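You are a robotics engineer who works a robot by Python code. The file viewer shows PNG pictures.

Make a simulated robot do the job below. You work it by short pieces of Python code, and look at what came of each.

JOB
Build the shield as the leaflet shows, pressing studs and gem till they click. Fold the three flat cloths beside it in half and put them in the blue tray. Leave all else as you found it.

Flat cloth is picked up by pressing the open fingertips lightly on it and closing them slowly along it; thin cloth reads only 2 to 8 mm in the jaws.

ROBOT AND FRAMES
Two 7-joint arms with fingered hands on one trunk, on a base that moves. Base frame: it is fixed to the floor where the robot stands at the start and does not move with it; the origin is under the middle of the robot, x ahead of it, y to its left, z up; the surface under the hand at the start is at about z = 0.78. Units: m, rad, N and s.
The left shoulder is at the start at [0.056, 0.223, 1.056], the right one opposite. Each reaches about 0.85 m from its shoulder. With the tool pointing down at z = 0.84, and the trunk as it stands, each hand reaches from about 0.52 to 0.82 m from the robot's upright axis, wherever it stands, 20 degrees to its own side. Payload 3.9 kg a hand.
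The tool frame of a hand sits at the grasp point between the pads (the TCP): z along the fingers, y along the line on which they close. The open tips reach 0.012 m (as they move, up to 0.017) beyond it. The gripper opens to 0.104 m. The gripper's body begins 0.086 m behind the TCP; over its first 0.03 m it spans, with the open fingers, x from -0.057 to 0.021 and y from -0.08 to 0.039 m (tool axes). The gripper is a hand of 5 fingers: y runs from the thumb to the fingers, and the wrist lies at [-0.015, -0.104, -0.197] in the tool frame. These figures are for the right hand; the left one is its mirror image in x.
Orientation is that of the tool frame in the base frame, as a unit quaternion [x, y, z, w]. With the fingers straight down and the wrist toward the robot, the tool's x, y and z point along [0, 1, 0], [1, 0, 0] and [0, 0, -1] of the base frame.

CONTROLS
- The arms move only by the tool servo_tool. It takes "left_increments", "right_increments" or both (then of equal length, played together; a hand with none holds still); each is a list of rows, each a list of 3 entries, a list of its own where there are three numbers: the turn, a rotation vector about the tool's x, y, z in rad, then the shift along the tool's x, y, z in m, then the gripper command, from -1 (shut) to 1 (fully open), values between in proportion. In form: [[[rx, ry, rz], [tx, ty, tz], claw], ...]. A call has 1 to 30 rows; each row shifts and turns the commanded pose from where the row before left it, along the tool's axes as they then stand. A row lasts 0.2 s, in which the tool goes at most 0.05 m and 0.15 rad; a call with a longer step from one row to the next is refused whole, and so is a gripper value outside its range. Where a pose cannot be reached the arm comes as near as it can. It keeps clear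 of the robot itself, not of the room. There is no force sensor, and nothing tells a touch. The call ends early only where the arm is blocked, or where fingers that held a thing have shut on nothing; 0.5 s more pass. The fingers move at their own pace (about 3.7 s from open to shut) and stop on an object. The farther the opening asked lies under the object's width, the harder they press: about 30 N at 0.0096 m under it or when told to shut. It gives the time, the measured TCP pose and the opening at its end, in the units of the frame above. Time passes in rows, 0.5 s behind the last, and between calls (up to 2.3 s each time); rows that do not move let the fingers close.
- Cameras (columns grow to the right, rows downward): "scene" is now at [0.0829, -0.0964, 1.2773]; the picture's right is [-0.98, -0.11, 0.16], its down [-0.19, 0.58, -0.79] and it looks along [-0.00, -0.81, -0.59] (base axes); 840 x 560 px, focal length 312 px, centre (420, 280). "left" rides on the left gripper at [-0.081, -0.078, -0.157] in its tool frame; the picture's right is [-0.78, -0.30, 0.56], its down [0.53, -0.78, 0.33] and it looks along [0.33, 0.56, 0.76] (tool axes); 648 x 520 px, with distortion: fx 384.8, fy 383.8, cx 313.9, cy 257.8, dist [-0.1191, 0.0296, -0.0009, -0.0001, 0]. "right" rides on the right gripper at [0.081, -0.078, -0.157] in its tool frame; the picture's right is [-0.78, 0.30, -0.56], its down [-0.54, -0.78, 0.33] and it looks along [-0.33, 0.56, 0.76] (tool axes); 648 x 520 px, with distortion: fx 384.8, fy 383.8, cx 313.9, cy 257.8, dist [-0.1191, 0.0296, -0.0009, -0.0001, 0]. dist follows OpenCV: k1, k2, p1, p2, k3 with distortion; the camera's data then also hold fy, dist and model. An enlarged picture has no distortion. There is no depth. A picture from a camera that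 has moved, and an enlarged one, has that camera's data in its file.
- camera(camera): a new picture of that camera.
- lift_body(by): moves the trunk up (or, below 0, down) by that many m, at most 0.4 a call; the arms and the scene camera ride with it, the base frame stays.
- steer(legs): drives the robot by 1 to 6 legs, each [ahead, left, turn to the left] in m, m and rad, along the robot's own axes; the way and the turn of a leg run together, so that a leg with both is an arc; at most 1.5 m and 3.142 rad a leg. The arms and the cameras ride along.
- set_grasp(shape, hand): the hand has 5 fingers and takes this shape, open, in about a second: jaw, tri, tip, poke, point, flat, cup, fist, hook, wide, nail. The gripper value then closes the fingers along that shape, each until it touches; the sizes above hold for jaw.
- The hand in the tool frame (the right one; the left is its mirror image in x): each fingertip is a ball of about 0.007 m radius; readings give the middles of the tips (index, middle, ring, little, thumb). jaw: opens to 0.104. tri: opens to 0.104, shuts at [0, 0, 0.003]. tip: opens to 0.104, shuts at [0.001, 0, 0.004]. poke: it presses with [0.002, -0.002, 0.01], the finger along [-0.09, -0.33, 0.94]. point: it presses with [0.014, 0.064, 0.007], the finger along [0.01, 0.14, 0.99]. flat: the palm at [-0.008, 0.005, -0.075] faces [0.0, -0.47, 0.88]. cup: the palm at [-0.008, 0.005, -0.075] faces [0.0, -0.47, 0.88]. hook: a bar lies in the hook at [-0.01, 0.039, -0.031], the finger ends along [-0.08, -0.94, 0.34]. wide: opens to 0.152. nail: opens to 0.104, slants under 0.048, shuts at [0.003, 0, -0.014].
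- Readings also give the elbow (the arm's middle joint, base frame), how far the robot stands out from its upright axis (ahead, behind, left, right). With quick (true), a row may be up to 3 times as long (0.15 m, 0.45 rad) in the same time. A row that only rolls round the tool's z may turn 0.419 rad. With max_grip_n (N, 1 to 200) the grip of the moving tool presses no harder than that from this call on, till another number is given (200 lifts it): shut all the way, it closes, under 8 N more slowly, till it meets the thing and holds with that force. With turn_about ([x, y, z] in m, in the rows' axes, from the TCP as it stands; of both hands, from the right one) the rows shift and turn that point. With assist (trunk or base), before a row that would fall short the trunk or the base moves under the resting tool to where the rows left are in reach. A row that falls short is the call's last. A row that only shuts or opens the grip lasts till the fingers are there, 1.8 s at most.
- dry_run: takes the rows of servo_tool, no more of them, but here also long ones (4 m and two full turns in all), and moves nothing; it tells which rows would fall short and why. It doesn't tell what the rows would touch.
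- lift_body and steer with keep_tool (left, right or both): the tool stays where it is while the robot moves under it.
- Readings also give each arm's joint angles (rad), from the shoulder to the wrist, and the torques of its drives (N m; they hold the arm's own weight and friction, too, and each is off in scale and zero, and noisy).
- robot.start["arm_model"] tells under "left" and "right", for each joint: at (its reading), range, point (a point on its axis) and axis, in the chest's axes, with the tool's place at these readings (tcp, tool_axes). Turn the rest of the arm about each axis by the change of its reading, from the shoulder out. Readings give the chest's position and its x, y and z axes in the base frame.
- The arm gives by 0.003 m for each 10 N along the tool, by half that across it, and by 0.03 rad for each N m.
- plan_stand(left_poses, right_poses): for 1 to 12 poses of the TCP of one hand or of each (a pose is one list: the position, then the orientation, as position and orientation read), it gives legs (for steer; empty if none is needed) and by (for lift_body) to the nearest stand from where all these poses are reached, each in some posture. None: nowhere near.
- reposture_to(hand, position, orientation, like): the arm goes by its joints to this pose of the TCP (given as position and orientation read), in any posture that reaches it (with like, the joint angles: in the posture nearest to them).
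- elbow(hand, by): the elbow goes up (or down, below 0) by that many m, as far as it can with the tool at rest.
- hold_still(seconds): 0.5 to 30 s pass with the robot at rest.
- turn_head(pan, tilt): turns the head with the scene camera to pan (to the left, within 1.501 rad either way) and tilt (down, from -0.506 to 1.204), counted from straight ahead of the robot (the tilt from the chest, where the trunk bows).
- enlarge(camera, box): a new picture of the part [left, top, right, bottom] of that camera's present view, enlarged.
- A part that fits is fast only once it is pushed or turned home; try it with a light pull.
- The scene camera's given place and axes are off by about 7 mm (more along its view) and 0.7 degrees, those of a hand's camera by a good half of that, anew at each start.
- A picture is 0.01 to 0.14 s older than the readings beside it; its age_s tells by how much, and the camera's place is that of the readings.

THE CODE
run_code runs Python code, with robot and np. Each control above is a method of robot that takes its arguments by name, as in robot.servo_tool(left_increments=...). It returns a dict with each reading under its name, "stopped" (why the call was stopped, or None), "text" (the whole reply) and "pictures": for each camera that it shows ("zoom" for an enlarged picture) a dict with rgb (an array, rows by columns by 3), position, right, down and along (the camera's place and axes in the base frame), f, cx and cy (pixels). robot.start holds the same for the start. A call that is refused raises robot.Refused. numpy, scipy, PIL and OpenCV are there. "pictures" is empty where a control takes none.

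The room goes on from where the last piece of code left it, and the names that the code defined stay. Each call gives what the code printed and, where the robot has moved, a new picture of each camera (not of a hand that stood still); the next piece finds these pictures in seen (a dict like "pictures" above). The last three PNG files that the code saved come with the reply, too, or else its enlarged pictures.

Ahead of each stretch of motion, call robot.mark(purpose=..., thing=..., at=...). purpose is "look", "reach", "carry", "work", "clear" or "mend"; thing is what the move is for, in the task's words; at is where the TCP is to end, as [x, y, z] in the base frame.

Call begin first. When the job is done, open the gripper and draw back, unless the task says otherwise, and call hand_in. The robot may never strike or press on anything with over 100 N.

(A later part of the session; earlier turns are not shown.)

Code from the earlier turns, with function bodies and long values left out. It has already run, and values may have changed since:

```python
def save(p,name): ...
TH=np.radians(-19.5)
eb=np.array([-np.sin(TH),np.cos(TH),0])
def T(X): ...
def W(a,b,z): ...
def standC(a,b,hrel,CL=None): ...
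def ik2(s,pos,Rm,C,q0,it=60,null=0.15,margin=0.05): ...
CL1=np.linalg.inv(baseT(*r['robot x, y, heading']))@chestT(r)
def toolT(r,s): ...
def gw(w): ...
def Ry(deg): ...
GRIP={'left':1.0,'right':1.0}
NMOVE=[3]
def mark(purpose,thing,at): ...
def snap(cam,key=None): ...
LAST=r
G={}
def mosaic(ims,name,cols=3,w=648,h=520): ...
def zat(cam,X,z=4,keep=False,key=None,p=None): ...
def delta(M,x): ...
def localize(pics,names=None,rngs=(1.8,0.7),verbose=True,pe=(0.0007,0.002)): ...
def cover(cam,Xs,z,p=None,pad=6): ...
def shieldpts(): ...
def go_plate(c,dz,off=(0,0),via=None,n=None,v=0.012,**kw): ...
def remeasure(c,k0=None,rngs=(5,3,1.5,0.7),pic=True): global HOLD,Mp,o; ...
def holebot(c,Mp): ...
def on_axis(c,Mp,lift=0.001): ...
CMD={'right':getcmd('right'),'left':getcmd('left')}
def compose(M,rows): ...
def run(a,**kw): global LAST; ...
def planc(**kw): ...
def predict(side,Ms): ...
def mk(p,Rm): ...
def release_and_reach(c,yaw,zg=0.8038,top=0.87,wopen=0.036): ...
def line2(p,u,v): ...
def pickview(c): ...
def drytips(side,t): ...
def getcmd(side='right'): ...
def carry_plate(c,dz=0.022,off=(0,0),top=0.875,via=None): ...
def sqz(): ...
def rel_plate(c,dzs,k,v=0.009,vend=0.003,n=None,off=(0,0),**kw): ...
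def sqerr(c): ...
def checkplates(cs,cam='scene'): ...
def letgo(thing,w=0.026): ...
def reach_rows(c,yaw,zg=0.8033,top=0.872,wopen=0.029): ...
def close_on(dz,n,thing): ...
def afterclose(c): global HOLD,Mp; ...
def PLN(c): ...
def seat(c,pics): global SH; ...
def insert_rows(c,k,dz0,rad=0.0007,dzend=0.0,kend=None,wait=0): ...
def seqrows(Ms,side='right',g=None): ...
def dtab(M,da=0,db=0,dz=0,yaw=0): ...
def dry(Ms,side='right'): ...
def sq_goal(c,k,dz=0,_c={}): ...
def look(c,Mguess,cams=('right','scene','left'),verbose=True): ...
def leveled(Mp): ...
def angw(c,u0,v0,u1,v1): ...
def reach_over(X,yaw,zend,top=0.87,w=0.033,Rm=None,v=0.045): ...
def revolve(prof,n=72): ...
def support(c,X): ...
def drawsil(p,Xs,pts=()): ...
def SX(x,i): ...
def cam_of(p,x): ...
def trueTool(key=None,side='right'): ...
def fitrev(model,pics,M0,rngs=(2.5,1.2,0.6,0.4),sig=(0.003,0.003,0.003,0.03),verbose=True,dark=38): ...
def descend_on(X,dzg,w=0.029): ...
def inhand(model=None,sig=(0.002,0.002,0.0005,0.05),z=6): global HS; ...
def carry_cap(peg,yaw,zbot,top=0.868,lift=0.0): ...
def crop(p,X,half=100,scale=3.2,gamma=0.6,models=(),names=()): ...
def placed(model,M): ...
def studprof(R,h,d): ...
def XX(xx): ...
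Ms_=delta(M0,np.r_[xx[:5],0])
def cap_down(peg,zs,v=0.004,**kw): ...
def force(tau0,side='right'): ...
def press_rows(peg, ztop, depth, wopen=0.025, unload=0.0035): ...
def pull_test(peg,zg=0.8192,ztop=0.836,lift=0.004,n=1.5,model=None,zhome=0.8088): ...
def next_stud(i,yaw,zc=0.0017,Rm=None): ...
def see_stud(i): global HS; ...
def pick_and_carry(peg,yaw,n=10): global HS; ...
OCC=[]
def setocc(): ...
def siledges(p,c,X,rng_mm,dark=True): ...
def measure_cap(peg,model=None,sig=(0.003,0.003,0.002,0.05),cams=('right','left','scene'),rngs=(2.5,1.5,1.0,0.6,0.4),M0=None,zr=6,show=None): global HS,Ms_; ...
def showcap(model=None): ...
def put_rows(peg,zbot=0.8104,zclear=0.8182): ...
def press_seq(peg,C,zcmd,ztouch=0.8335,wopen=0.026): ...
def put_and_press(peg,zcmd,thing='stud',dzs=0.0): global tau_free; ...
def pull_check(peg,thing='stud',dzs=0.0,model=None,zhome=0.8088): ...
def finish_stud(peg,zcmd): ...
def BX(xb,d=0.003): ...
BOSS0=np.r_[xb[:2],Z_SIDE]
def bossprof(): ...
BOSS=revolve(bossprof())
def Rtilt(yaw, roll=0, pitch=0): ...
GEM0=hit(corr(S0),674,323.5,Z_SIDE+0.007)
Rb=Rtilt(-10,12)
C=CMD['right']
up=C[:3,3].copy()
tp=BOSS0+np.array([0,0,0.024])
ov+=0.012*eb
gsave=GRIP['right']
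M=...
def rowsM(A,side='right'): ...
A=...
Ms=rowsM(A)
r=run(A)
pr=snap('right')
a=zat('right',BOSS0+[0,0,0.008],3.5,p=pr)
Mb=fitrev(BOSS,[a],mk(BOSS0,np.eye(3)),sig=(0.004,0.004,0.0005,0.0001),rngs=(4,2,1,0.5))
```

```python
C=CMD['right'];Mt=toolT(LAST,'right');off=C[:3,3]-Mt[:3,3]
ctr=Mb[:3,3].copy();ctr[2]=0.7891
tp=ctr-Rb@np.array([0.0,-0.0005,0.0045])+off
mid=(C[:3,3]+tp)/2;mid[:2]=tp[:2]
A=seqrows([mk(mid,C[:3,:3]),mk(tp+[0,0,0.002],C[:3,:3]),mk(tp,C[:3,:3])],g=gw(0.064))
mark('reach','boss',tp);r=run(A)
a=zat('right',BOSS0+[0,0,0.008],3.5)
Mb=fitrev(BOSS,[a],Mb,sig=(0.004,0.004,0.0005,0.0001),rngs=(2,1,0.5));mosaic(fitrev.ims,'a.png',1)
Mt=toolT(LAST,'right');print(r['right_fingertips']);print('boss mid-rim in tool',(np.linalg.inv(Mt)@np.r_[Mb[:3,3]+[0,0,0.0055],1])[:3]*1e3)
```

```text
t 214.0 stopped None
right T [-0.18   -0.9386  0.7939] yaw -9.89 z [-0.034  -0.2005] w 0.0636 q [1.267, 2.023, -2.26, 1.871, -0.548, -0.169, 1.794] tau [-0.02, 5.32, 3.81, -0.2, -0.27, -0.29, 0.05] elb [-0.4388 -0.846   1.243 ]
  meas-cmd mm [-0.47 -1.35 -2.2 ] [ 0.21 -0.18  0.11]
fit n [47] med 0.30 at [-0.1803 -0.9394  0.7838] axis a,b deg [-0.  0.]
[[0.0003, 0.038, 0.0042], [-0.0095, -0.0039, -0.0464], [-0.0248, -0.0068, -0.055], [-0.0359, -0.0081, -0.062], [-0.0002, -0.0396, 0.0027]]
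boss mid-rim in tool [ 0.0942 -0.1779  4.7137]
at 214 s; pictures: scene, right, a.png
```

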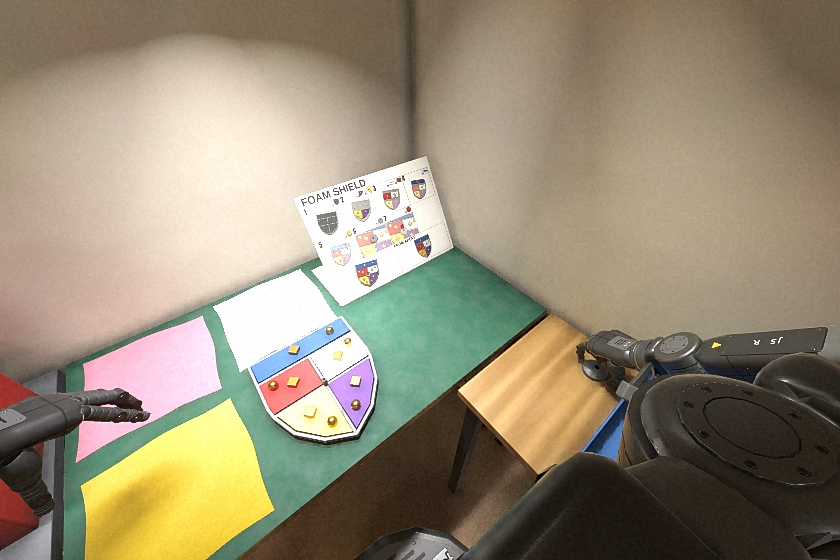

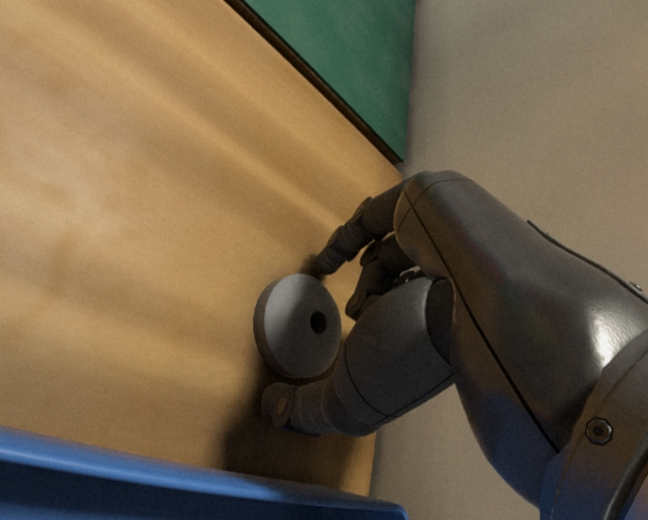

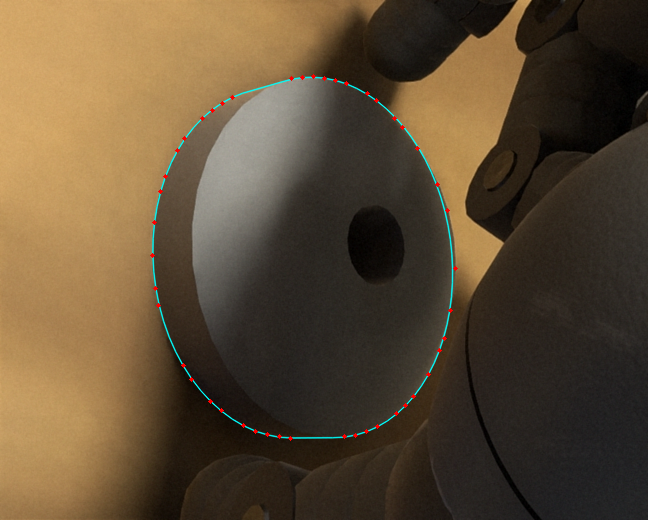

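```python
b=zat('scene',BOSS0+[0,0,0.008],6)
Mb2=fitrev(BOSS,[a,b],Mb,sig=(0.004,0.004,0.003,0.0001),rngs=(2,1,0.5));mosaic(fitrev.ims,'b.png',2)
C=CMD['right']
A=seqrows([dtab(C,dz=-0.0013)],g=gw(0.060));A['right_increments']+= [[[0,0,0],[0,0,0],-1.0]]*2
r=run(A,max_grip_n=2);print(r['right_fingertips'])
a=zat('right',BOSS0+[0,0,0.008],3.5);save(a,'a.png')
```

```text
fit n [47, 39] med 0.77 at [-0.1804 -0.9393  0.7839] axis a,b deg [-0.  0.]
t 215.5 stopped None
right T [-0.1795 -0.9392  0.7932] yaw -9.89 z [-0.034  -0.2005] w 0.048 q [1.271, 2.021, -2.264, 1.868, -0.55, -0.169, 1.794] tau [-0.98, 4.86, 3.8, 0.06, -0.11, -0.27, 0.02] elb [-0.4378 -0.8457  1.242 ]
  meas-cmd mm [ 0.04 -1.91 -1.6 ] [ 0.21 -0.18  0.11]
[[0.0001, 0.0287, 0.0046], [-0.0096, -0.0038, -0.0504], [-0.0256, -0.006, -0.0571], [-0.0354, -0.009, -0.0635], [0.0003, -0.035, 0.0028]]
at 216 s; pictures: scene, right, b.png, a.png
```

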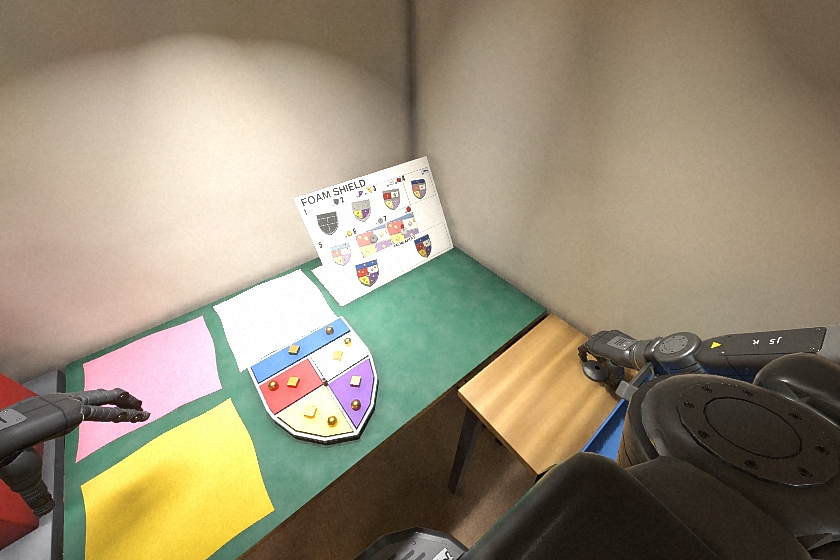

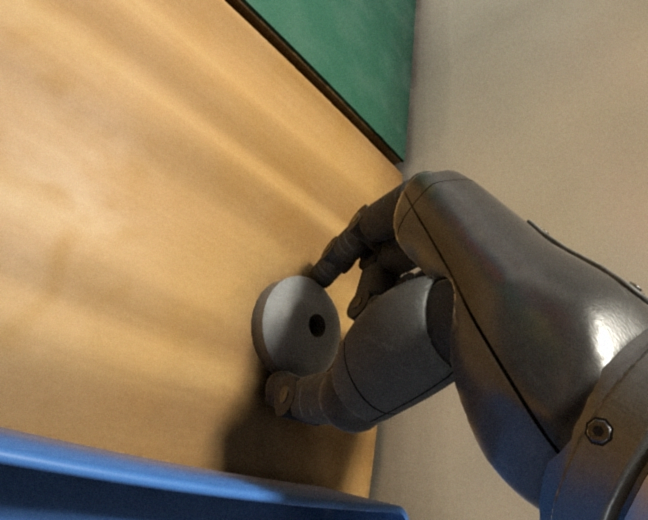

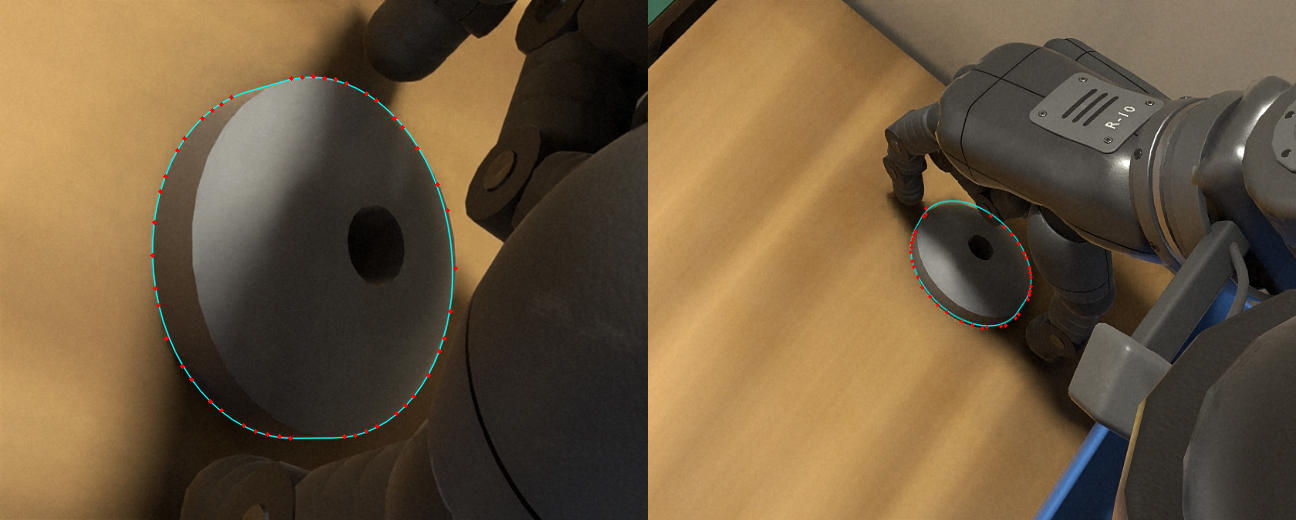

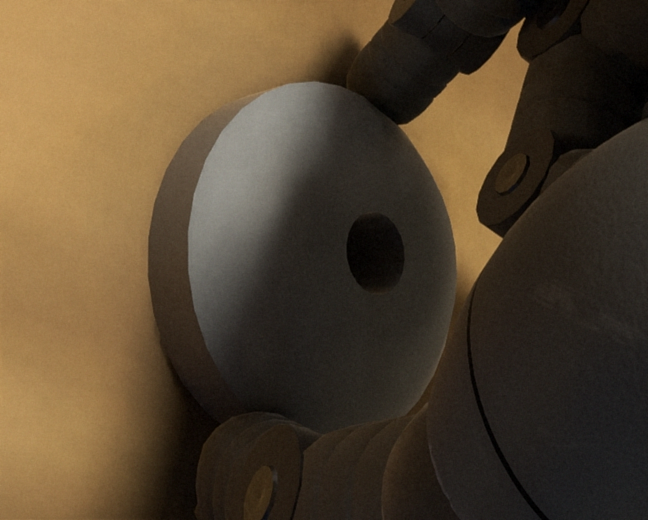

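```python
setocc();a=zat('right',BOSS0+[0,0,0.008],3.5)
Mb=fitrev(BOSS,[a],Mb,sig=(0.004,0.004,0.0005,0.01),rngs=(3,2,1,0.5))
Mt=toolT(LAST,'right');HS=np.linalg.inv(Mt)@Mb;print(HS[:3,3]*1e3)
C=CMD['right'];up=C[:3,3].copy();up[2]=0.868;up+=0.012*eb
tp=W(*G['peg_c'],0.8415)-Rb@HS[:3,3];ov=tp.copy();ov[2]=0.872
A=planc(right=[(up,Rb),(W(0.07,-0.76,0.872),Rtilt(-14,12)),(ov,Rb),(tp,Rb)],blend=0.05,vend=0.005,v=0.04)
Ms=rowsM(A);print(len(Ms));predict('right',Ms[::3]+[Ms[-1]]);d=robot.dry_run(**A);print(d['text'][:60])
print(np.array([T(M[:3,3]) for M in Ms]).round(3)[[0,1,2,3,-5,-4,-3,-2,-1]])
```

```text
fit n [35] med 0.36 at [-0.1815 -0.9393  0.7836] axis a,b deg [-0.5  0.5]
[ 1.4853 -1.9578  9.5067]
21
pred [ 1.16  2.03 -2.17  1.91 -0.53 -0.18  1.8 ] err 0.0000 margin 0.40 elbow [-0.438 -0.843  1.259] wrist [-0.278 -0.891  1.006]
pred [ 0.7   2.06 -1.69  2.14 -0.23 -0.32  1.71] err 0.0000 margin 0.37 elbow [-0.401 -0.845  1.318] wrist [-0.235 -0.852  1.065]
pred [ 0.37  1.83 -1.15  2.23  0.23 -0.67  1.44] err 0.0000 margin 0.28 elbow [-0.331 -0.873  1.281] wrist [-0.136 -0.785  1.066]
pred [ 0.38  1.41 -0.82  2.17  0.48 -1.11  1.1 ] err 0.0000 margin 0.35 elbow [-0.28  -0.877  1.158] wrist [-0.041 -0.715  1.068]
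pred [ 0.55  1.01 -0.88  2.16  0.38 -1.48  1.03] err 0.0000 margin 0.36 elbow [-0.206 -0.831  1.061] wrist [ 0.004 -0.613  1.068]
pred [ 0.71  0.66 -1.04  2.05  0.27 -1.71  1.06] err 0.0000 margin 0.30 elbow [-0.124 -0.755  1.015] wrist [ 0.037 -0.503  1.068]
pred [ 0.84  0.36 -1.17  1.84  0.22 -1.78  1.12] err 0.0000 margin 0.23 elbow [-0.064 -0.671  1.008] wrist [ 0.067 -0.404  1.066]
pred [ 0.85  0.36 -1.22  1.8   0.22 -1.73  1.16] err 0.0000 margin 0.28 elbow [-0.063 -0.672  1.009] wrist [ 0.068 -0.401  1.047]
every row is in reach
right fingertips at the last pose, as 
[[-0.18  -0.935  0.81 ]
 [-0.179 -0.929  0.84 ]
 [-0.166 -0.917  0.864]
 [-0.137 -0.897  0.869]
 [ 0.146 -0.512  0.872]
 [ 0.157 -0.475  0.872]
 [ 0.166 -0.448  0.87 ]
 [ 0.167 -0.445  0.856]
 [ 0.167 -0.445  0.851]]
at 216 s; pictures: scene, 1246_zoom.png
```

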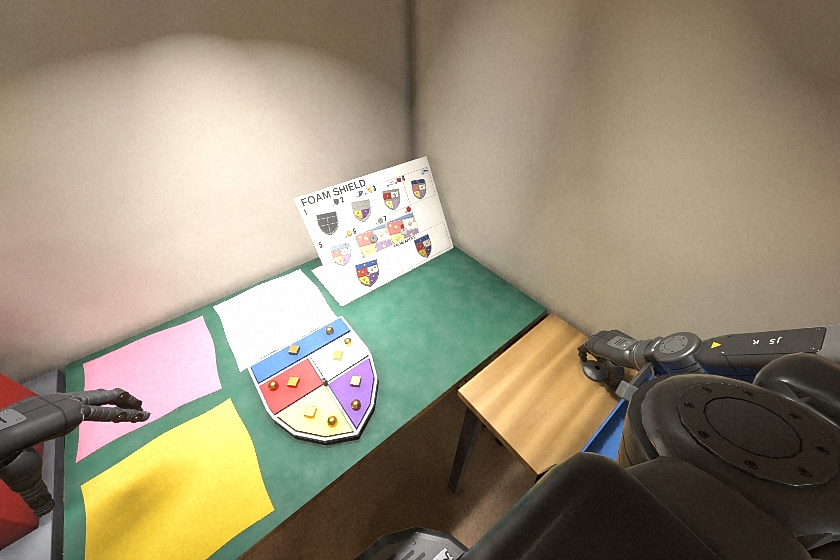

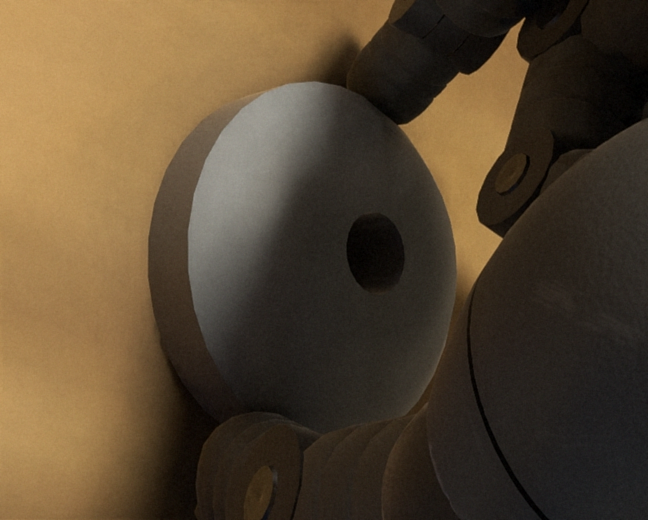

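```python
mark('carry','boss',tp);r=run(A,max_grip_n=3.5);print(r['right_fingertips'])
```

```text
t 220.6 stopped None
right T [ 0.1656 -0.4461  0.8503] yaw -10.14 z [-0.0344 -0.2004] w 0.0468 q [0.815, 0.363, -1.196, 1.813, 0.195, -1.737, 1.145] tau [14.58, 0.27, 4.73, 3.83, -0.85, 0.11, 0.02] elb [-0.0675 -0.6721  1.003 ]
  meas-cmd mm [-0.96 -0.91 -0.81] [ 0.19 -0.2  -0.14]
[[-0.0003, 0.0282, 0.004], [-0.0085, -0.0027, -0.0538], [-0.0247, -0.0063, -0.0609], [-0.0376, -0.0075, -0.0676], [-0.0006, -0.0344, 0.0043]]
at 221 s; pictures: scene, right
```

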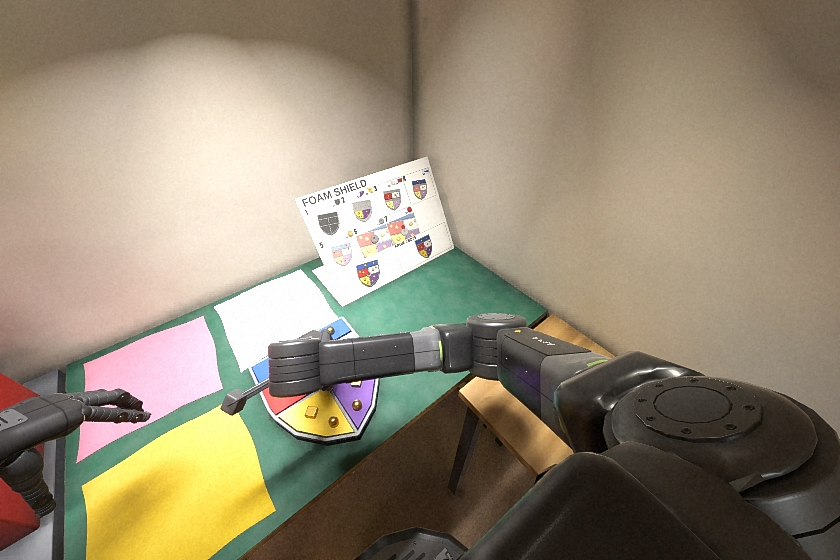

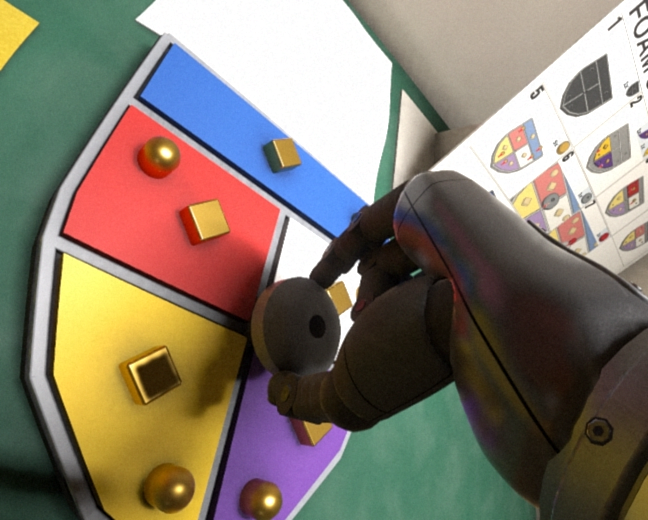

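```python
measure_cap('c',BOSS,cams=('right','left'),zr=3.5)
mosaic([p['rgb'] for p in measure_cap.pics],'b.png',2)
```

```text
fit n [31, 28] med 0.55 at [ 0.1631 -0.4471  0.8403] axis a,b deg [-1.3  0.5]
bottom - peg mm [-1.46 -1.74] z 0.8403 in tool [ 1.18 -2.19  9.9 ] [11.5  1.2]
at 221 s; pictures: a.png, b.png
```

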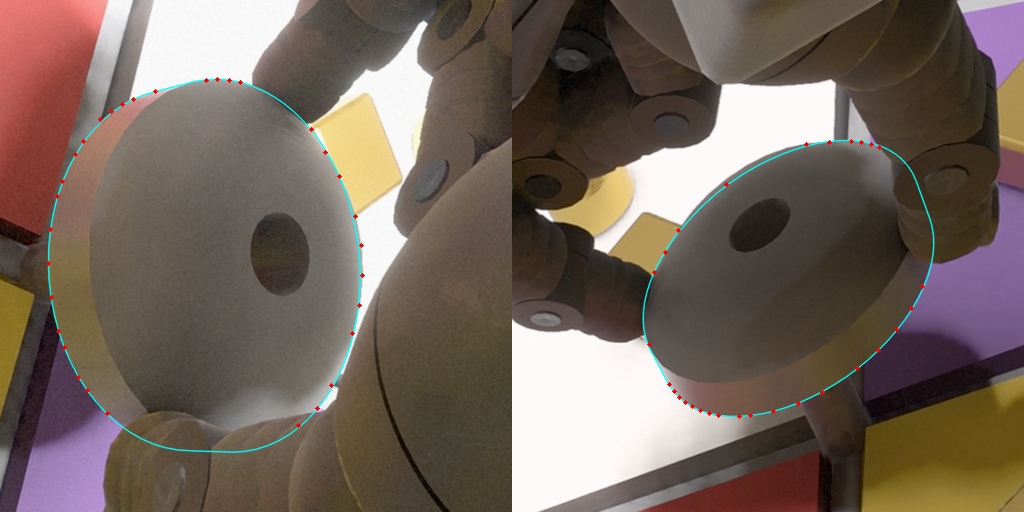

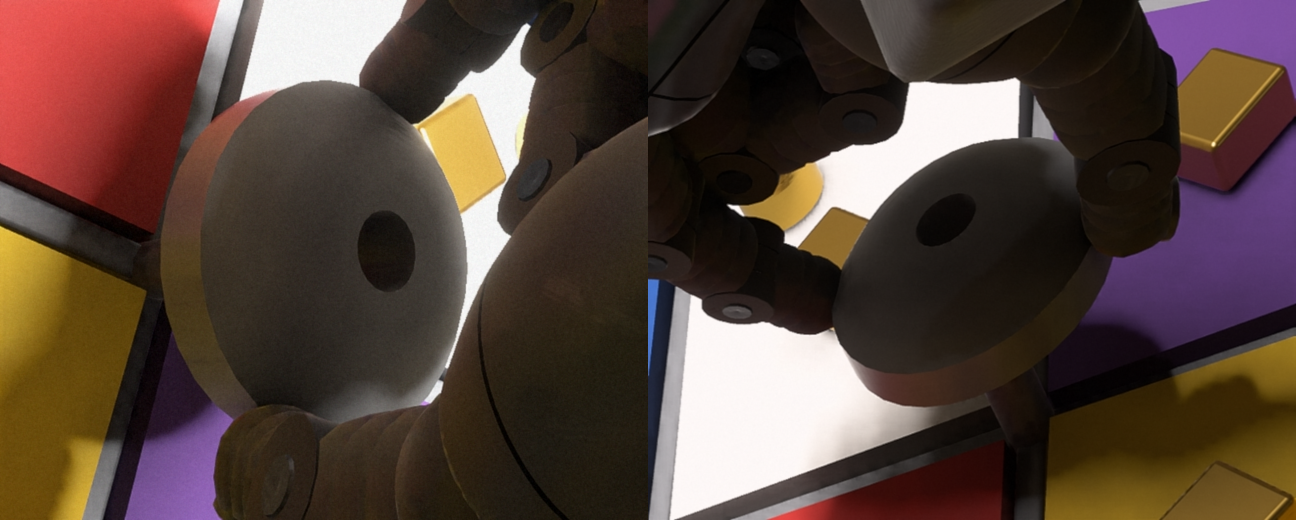

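```python
C=CMD['right'];d=W(*G['peg_c'],0)-Ms_[:3,3];z0=Ms_[2,3]
Ms=[delta(C,np.r_[d[:2],z-z0,0,0,0]) for z in (0.8385,0.835,0.831,0.828)]
mark('carry','boss',Ms[-1][:3,3]+[0,0,-0.02]);r=run(seqrows(Ms))
measure_cap('c',BOSS,cams=('right','left'),zr=3.5,rngs=(2,1,0.6,0.4))
```

```text
t 221.7 stopped None
right T [ 0.1676 -0.4445  0.838 ] yaw -10.15 z [-0.0357 -0.2019] w 0.0468 q [0.801, 0.354, -1.204, 1.78, 0.18, -1.707, 1.148] tau [14.48, -0.22, 4.4, 3.72, -0.91, 0.17, 0.11] elb [-0.0695 -0.6696  0.999 ]
  meas-cmd mm [-0.46 -1.01 -0.76] [ 0.13 -0.11 -0.15]
fit n [33, 31] med 0.47 at [ 0.165  -0.4456  0.828 ] axis a,b deg [-1.  1.]
bottom - peg mm [ 0.43 -0.2 ] z 0.8280 in tool [ 1.21 -2.23  9.91] [11.  1.]
at 222 s; pictures: scene, right, a.png
```

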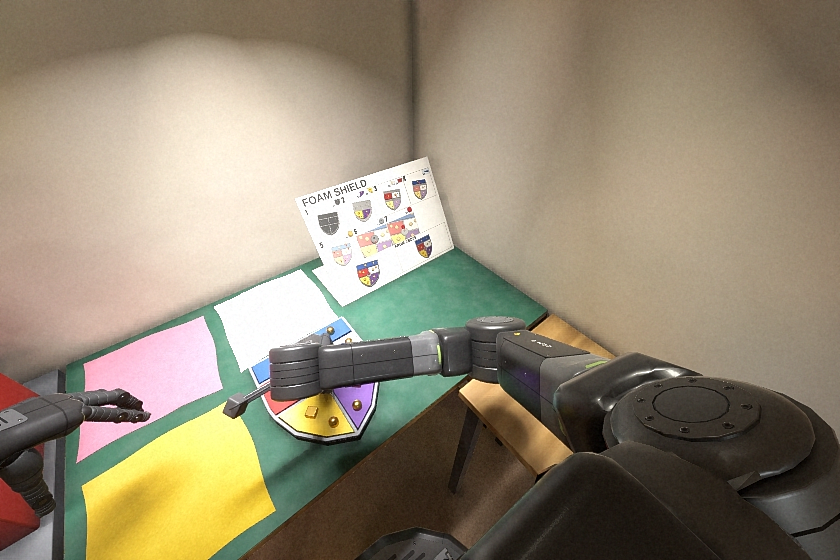

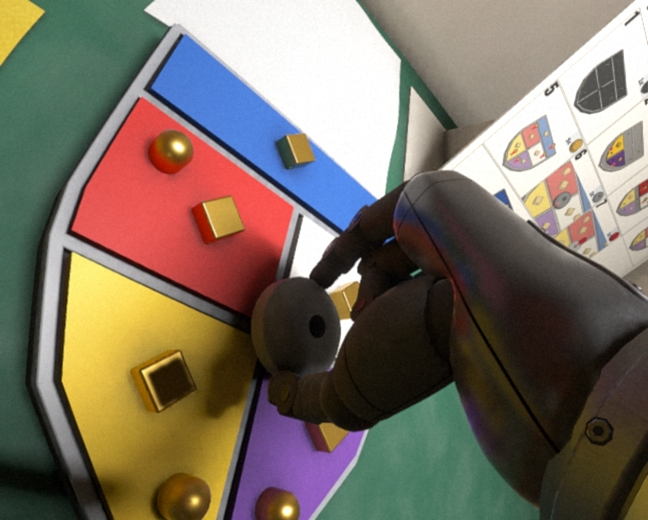

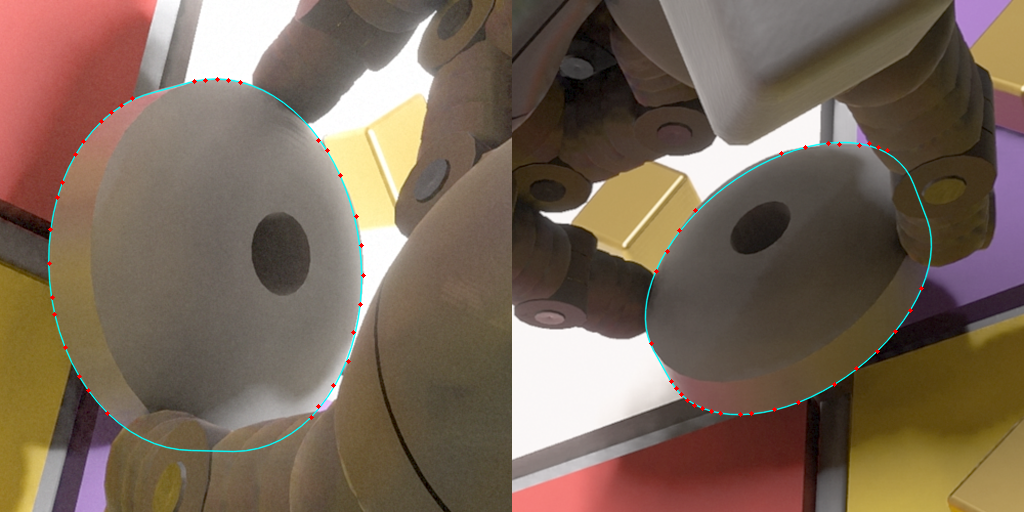

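```python
C=CMD['right'];d=W(*G['peg_c'],0)-Ms_[:3,3];z0=Ms_[2,3];tau_free=np.array(LAST['right_joint torques'])
Ms=[delta(C,np.r_[d[:2],z-z0,0,0,0]) for z in (0.827,0.825,0.8225)]
r=run(seqrows(Ms));print(r['right_fingertips'],force(tau_free))
measure_cap('c',BOSS,cams=('right','left'),zr=3.5,rngs=(2,1,0.6,0.4))
```

```text
t 222.6 stopped None
right T [ 0.167  -0.4442  0.8322] yaw -10.15 z [-0.0357 -0.2019] w 0.0468 q [0.792, 0.354, -1.21, 1.772, 0.171, -1.693, 1.154] tau [14.25, 0.5, 4.72, 3.59, -0.9, 0.15, 0.02] elb [-0.0717 -0.6693  0.997 ]
  meas-cmd mm [-0.63 -1.   -1.01] [ 0.13 -0.11 -0.15]
[[-0.0003, 0.0282, 0.004], [-0.0085, -0.0027, -0.0538], [-0.0247, -0.0063, -0.0609], [-0.0376, -0.0075, -0.0676], [-0.0003, -0.0341, 0.0027]] [-0.6103 -0.9195  0.0609]
fit n [34, 30] med 0.42 at [ 0.1647 -0.4452  0.8222] axis a,b deg [-0.6  0.4]
bottom - peg mm [0.12 0.15] z 0.8222 in tool [ 1.44 -1.9  10.1 ] [11.5  0.6]
at 223 s; pictures: scene, right, a.png
```

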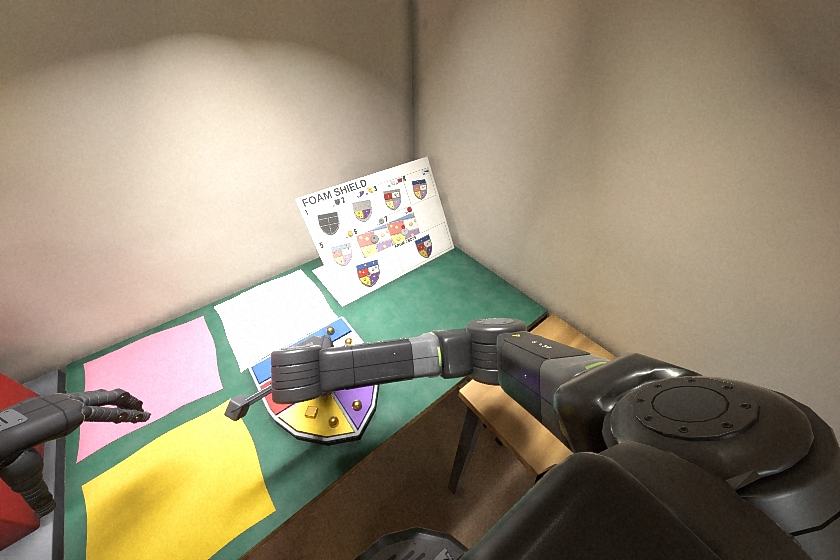

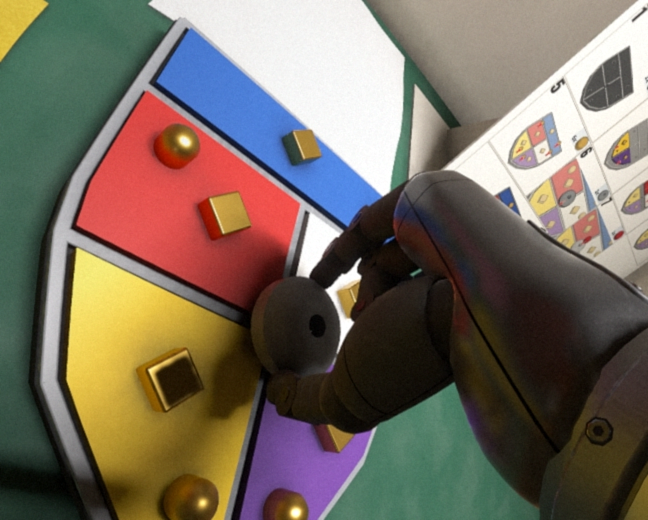

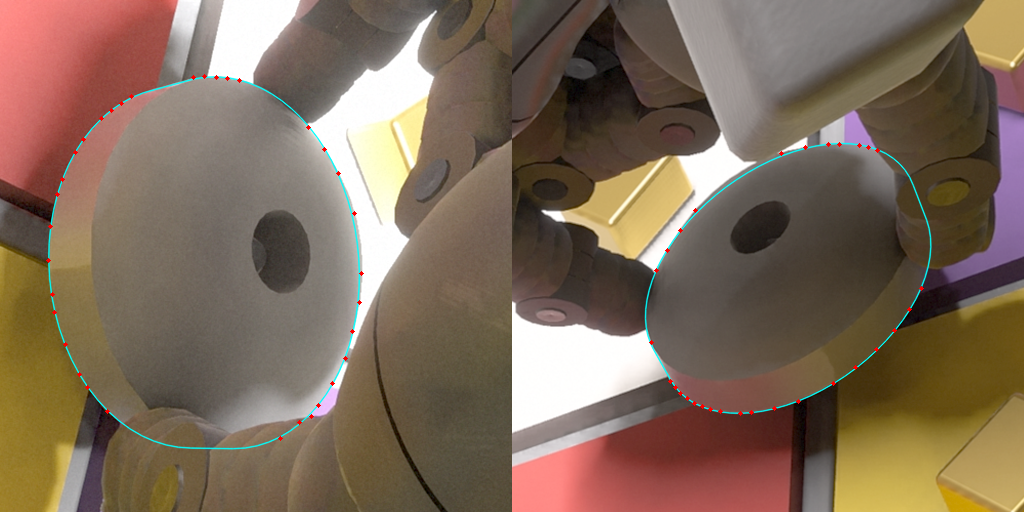

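```python
C=CMD['right'];d=W(*G['peg_c'],0)-Ms_[:3,3];z0=Ms_[2,3]
Ms=[delta(C,np.r_[d[:2],z-z0,0,0,0]) for z in (0.819,0.8145,0.8105,0.8082)]
r=run(seqrows(Ms));print(r['right_fingertips'],force(tau_free))
measure_cap('c',BOSS,cams=('right','left'),zr=3.5,rngs=(2,1,0.6,0.4))
```

```text
t 223.9 stopped None
right T [ 0.1664 -0.4448  0.8184] yaw -10.15 z [-0.0357 -0.2019] w 0.0468 q [0.773, 0.354, -1.22, 1.747, 0.152, -1.662, 1.161] tau [14.52, -0.5, 4.51, 3.77, -0.9, 0.15, 0.04] elb [-0.0761 -0.6688  0.992 ]
  meas-cmd mm [-1.07 -1.36 -0.84] [ 0.13 -0.11 -0.15]
[[-0.0003, 0.0282, 0.004], [-0.0085, -0.0027, -0.0538], [-0.0247, -0.0063, -0.0609], [-0.0376, -0.0075, -0.0676], [-0.0003, -0.0341, 0.0027]] [0.1485 0.2938 0.1423]
fit n [32, 30] med 0.37 at [ 0.1643 -0.4456  0.8086] axis a,b deg [-0.7  0.8]
bottom - peg mm [-0.29 -0.28] z 0.8086 in tool [ 1.49 -1.71  9.94] [11.2  0.7]
at 224 s; pictures: scene, right, a.png
```

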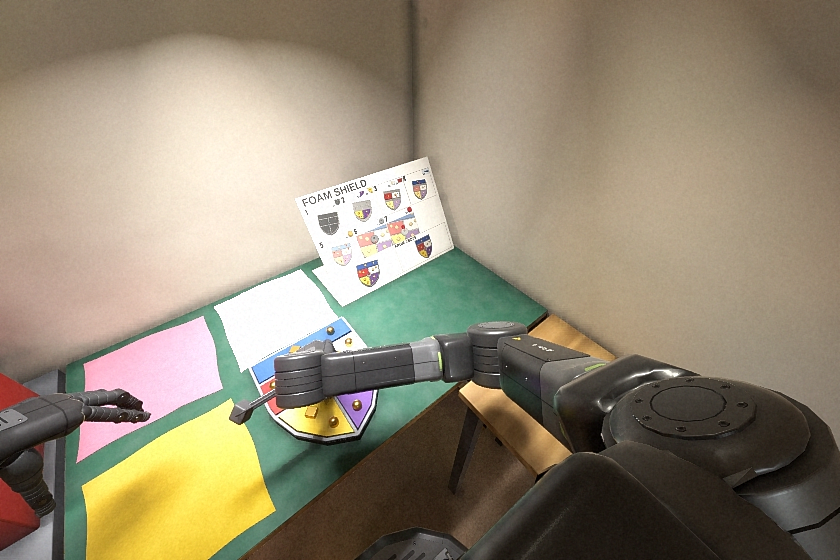

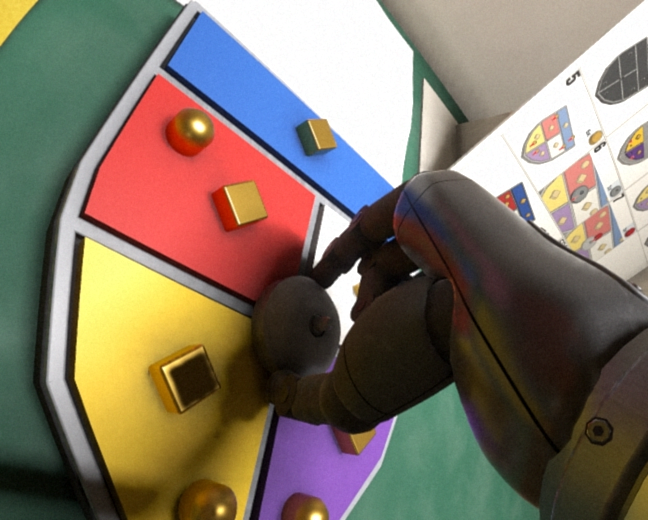

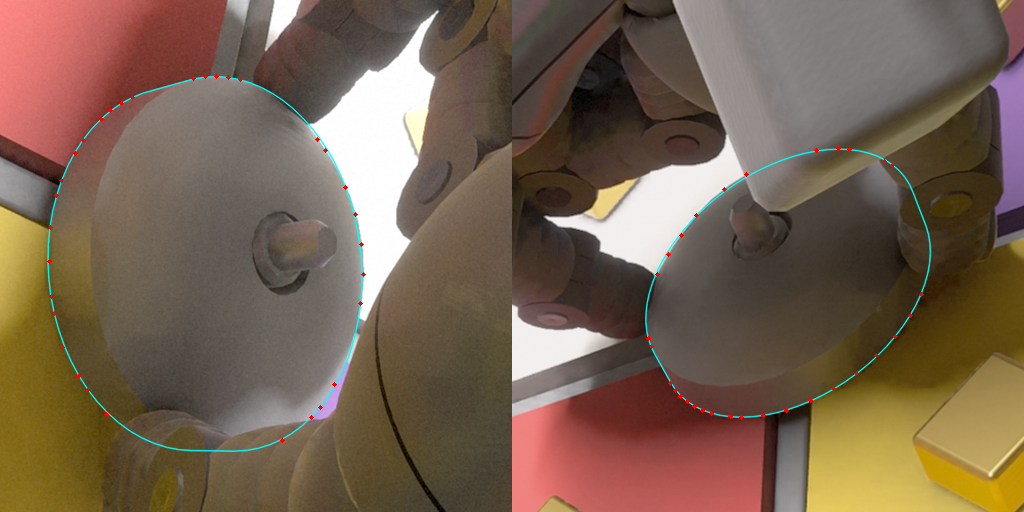

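```python
print(T(np.zeros(3)));print([k for k in LAST.keys()])
print(LAST['text'][-900:])
q0=np.array(LAST['right_joint angles'])
for h in (-60,-70,-80,-90,-100):
    Cc=standC(-0.281,-0.329,h,CL1)
    out=[]
    for yr in (-50,-35,-20,-5,10):
        q,e,m,P=ik2('right',GEM0+[0,0,0.003],Ry(h+yr),Cc,q0)
        out.append('%d: %.2f e%.3f elb b%.2f z%.2f'%(yr,m,e,T(P[3])[1],P[3][2]))
    print(h,' | '.join(out))
```

```text
[-0.3362  0.1674  0.    ]
['stopped', 'text', 'time', 'left_position', 'left_orientation', 'left_grip_width', 'left_shape', 'left_fingertips', 'left_joint angles', 'left_joint torques', 'left_elbow', 'right_position', 'right_orientation', 'right_grip_width', 'right_shape', 'right_fingertips', 'right_joint angles', 'right_joint torques', 'right_elbow', "right joints allow a turn about the tool's z of", 'trunk travel left (down, up)', 'robot x, y, heading', 'stands out', 'chest position', 'chest axes', 'head pan, tilt', 'pictures']
8.47, 2.87, 4.47, 1.35, 0.03, 0.7, -0.15]
left_elbow: [0.23, -0.083, 1.143]
right_position: [0.2694, -0.7448, 0.8184]
right_orientation: [0.86, 0.5, -0.089, 0.052]
right_grip_width: 0.0468
right_shape: tip
right_fingertips: [[-0.0003, 0.0282, 0.004], [-0.0085, -0.0027, -0.0538], [-0.0247, -0.0063, -0.0609], [-0.0376, -0.0075, -0.0676], [-0.0003, -0.0341, 0.0027]]
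right_joint angles: [0.773, 0.354, -1.22, 1.747, 0.152, -1.662, 1.161]
right_joint torques: [14.52, -0.5, 4.51, 3.77, -0.9, 0.15, 0.04]
right_elbow: [-0.034, -0.875, 0.992]
right joints allow a turn about the tool's z of: [0.873, -3.84]
trunk travel left (down, up): [-0.329, 0.062]
robot x, y, heading: [-0.1139, -0.4865, -0.417]
stands out: [0.51, 0.35, 0.59, 0.38]
chest position: [-0.1398, -0.4764, 1.2157]
chest axes: [[0.9127, -0.4084, -0.016], [0.4084, 0.9128, -0.0012], [0.0151, -0.0055, 0.9999]]
head pan, tilt: [-0.6, 0.749]
-60 -50: 0.50 e0.000 elb b-0.62 z1.26 | -35: 0.55 e0.000 elb b-0.61 z1.27 | -20: 0.61 e0.000 elb b-0.59 z1.26 | -5: 0.43 e0.000 elb b-0.55 z1.24 | 10: 0.41 e0.000 elb b-0.55 z1.23
-70 -50: 0.55 e0.000 elb b-0.55 z1.19 | -35: 0.57 e0.000 elb b-0.55 z1.21 | -20: 0.62 e0.000 elb b-0.54 z1.22 | -5: 0.70 e0.000 elb b-0.54 z1.23 | 10: 0.79 e0.000 elb b-0.55 z1.23
-80 -50: 0.66 e0.000 elb b-0.49 z1.09 | -35: 0.65 e0.000 elb b-0.48 z1.12 | -20: 0.67 e0.000 elb b-0.48 z1.14 | -5: 0.73 e0.000 elb b-0.48 z1.16 | 10: 0.81 e0.000 elb b-0.48 z1.16
-90 -50: 0.57 e0.000 elb b-0.47 z1.04 | -35: 0.78 e0.000 elb b-0.45 z1.05 | -20: 0.78 e0.000 elb b-0.44 z1.07 | -5: 0.81 e0.000 elb b-0.44 z1.09 | 10: 0.88 e0.000 elb b-0.44 z1.11
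-100 -50: 0.47 e0.000 elb b-0.46 z1.01 | -35: 0.65 e0.000 elb b-0.44 z1.02 | -20: 0.84 e0.000 elb b-0.43 z1.03 | -5: 0.93 e0.000 elb b-0.42 z1.05 | 10: 0.98 e0.000 elb b-0.42 z1.06
at 224 s; pictures: none, as the robot has not moved
```

```python
r=letgo('boss',0.064)
C=CMD['right'];up=C[:3,3].copy();up[2]=0.875;e_=W(0.15,-0.56,0.895)
A=planc(right=[(up,C[:3,:3]),(e_,Ry(-20))],gr=gw(0.04),gfrac=(0.4,1),blend=0.04,v=0.045)
mark('clear','boss',e_);r=run(A);OCC.clear()
pl=snap('left');localize(cover('left',shieldpts(),3.5,pl),verbose=False)
ps=snap('scene');localize(cover('scene',shieldpts(),5,ps),verbose=False)
pc=W(*G['peg_c'],0.8082)
pics=[zat('left',pc+[0,0,0.008],6),zat('scene',pc+[0,0,0.008],6)]
Mb=fitrev(BOSS,pics,mk(pc,np.eye(3)),sig=(0.003,0.003,0.003,0.05),rngs=(1.5,1,0.6));mosaic([p['rgb'] for p in pics],'a.png',2)
```

```text
t 225.5 stopped None
right T [ 0.1666 -0.4444  0.8186] yaw -10.15 z [-0.0357 -0.2019] w 0.0642 q [0.773, 0.353, -1.22, 1.747, 0.152, -1.662, 1.161] tau [14.49, 0.01, 4.59, 3.82, -0.79, 0.03, 0.01] elb [-0.0752 -0.6684  0.993 ]
  meas-cmd mm [-0.88 -0.97 -0.64] [ 0.13 -0.11 -0.15]
t 228.0 stopped None
right T [ 0.1496 -0.5611  0.8941] yaw -19.68 z [-0.0014 -0.0014] w 0.0393 q [0.71, 0.735, -0.934, 2.073, 0.386, -1.625, 1.225] tau [12.59, 3.6, 4.95, 3.03, -0.81, 0.3, 0.0] elb [-0.1336 -0.7761  1.028 ]
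  meas-cmd mm [-0.44 -1.06 -0.9 ] [-0.05  0.1   0.32]
fit n [46, 48] med 0.30 at [ 0.1641 -0.4455  0.8084] axis a,b deg [0.1 0.2]
at 228 s; pictures: scene, right, a.png
```

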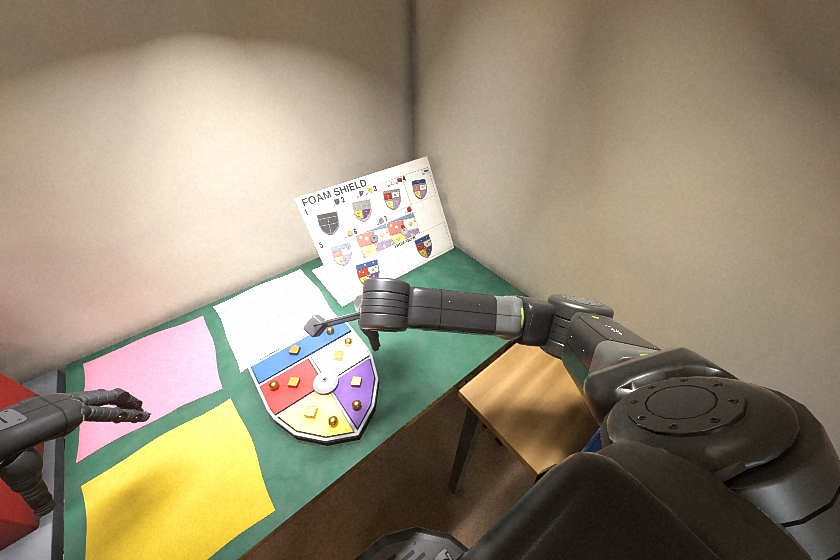

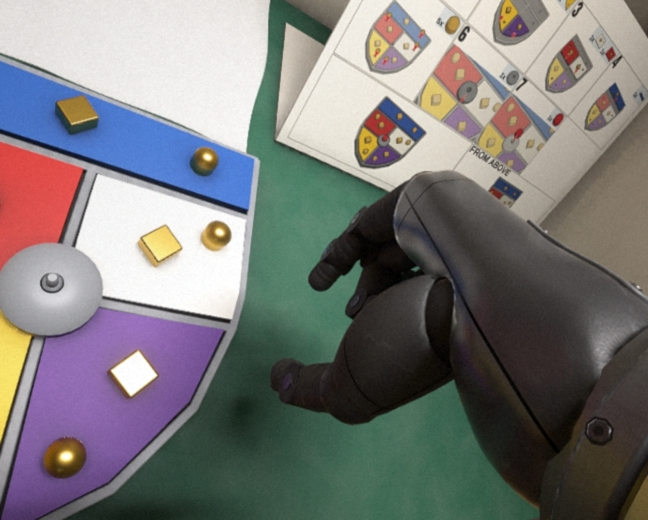

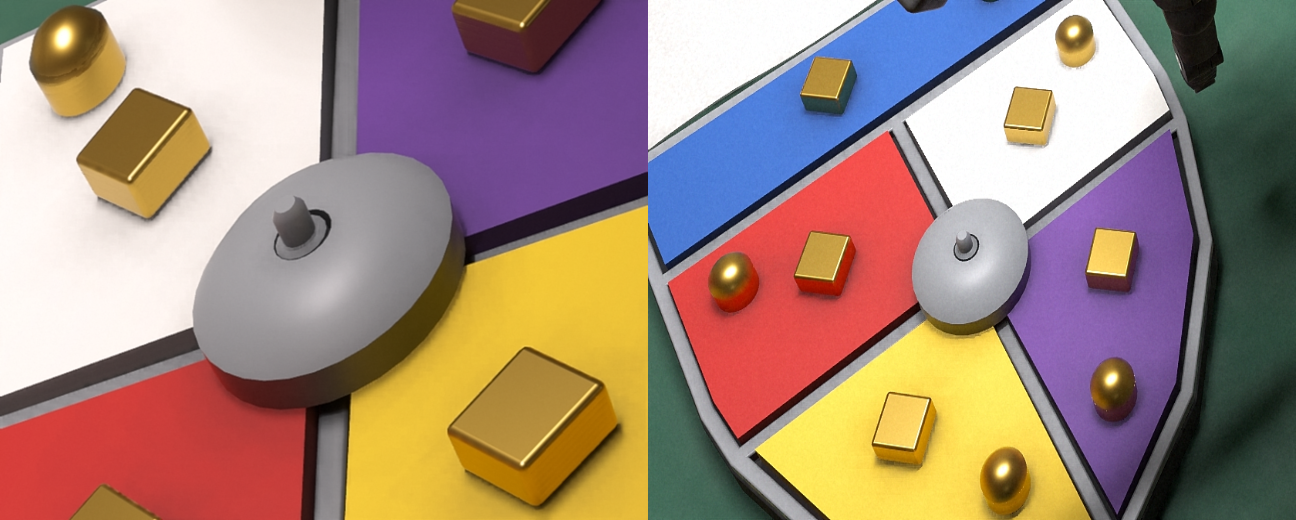

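```python
CLP={}
for n,c in (('yellow',(0.149,-0.153)),('pink',(0.447,-0.153)),('white',(0.455,-0.44))):
    CLP[n]=zat('scene',W(*c,0.785),2.6)
CLP['left']=snap('left');CLP['right']=snap('right');CLP['scene']=snap('scene')
mosaic([CLP[n]['rgb'] for n in ('yellow','pink','white')],'a.png',2,840,560)
def reanchor(r):
    global LAST
    LAST=r;NMOVE[0]+=1
    for s in ('left','right'): CMD[s]=getcmd(s)
    x,y,h=r['robot x, y, heading'];print('base',T(np.array([x,y,0]))[:2],'h %.1f'%np.degrees(h-TH),'stopped',r['stopped'],'chest z',r['chest position'][2])
    for s in ('left','right'):
        M=toolT(r,s);print(s,T(M[:3,3]),'meas-cmd',((T(M[:3,3])-T(CMD[s][:3,3]))*1e3).round(1))
mark('reach','gem',GEM0+[0,0,0.003])
r=robot.steer(legs=[[0,0,float(np.radians(-75+4.4))]]);reanchor(r)
```

```text
base [-0.2858 -0.33  ] h -75.3 stopped None chest z 1.2151
left [ 0.0353 -0.6911  0.9704] meas-cmd [ 0.2 -0.1 -0.3]
right [-0.3577 -0.8172  0.8939] meas-cmd [-0.  -0.2 -0.2]
at 231 s; pictures: scene, right, left, a.png
```

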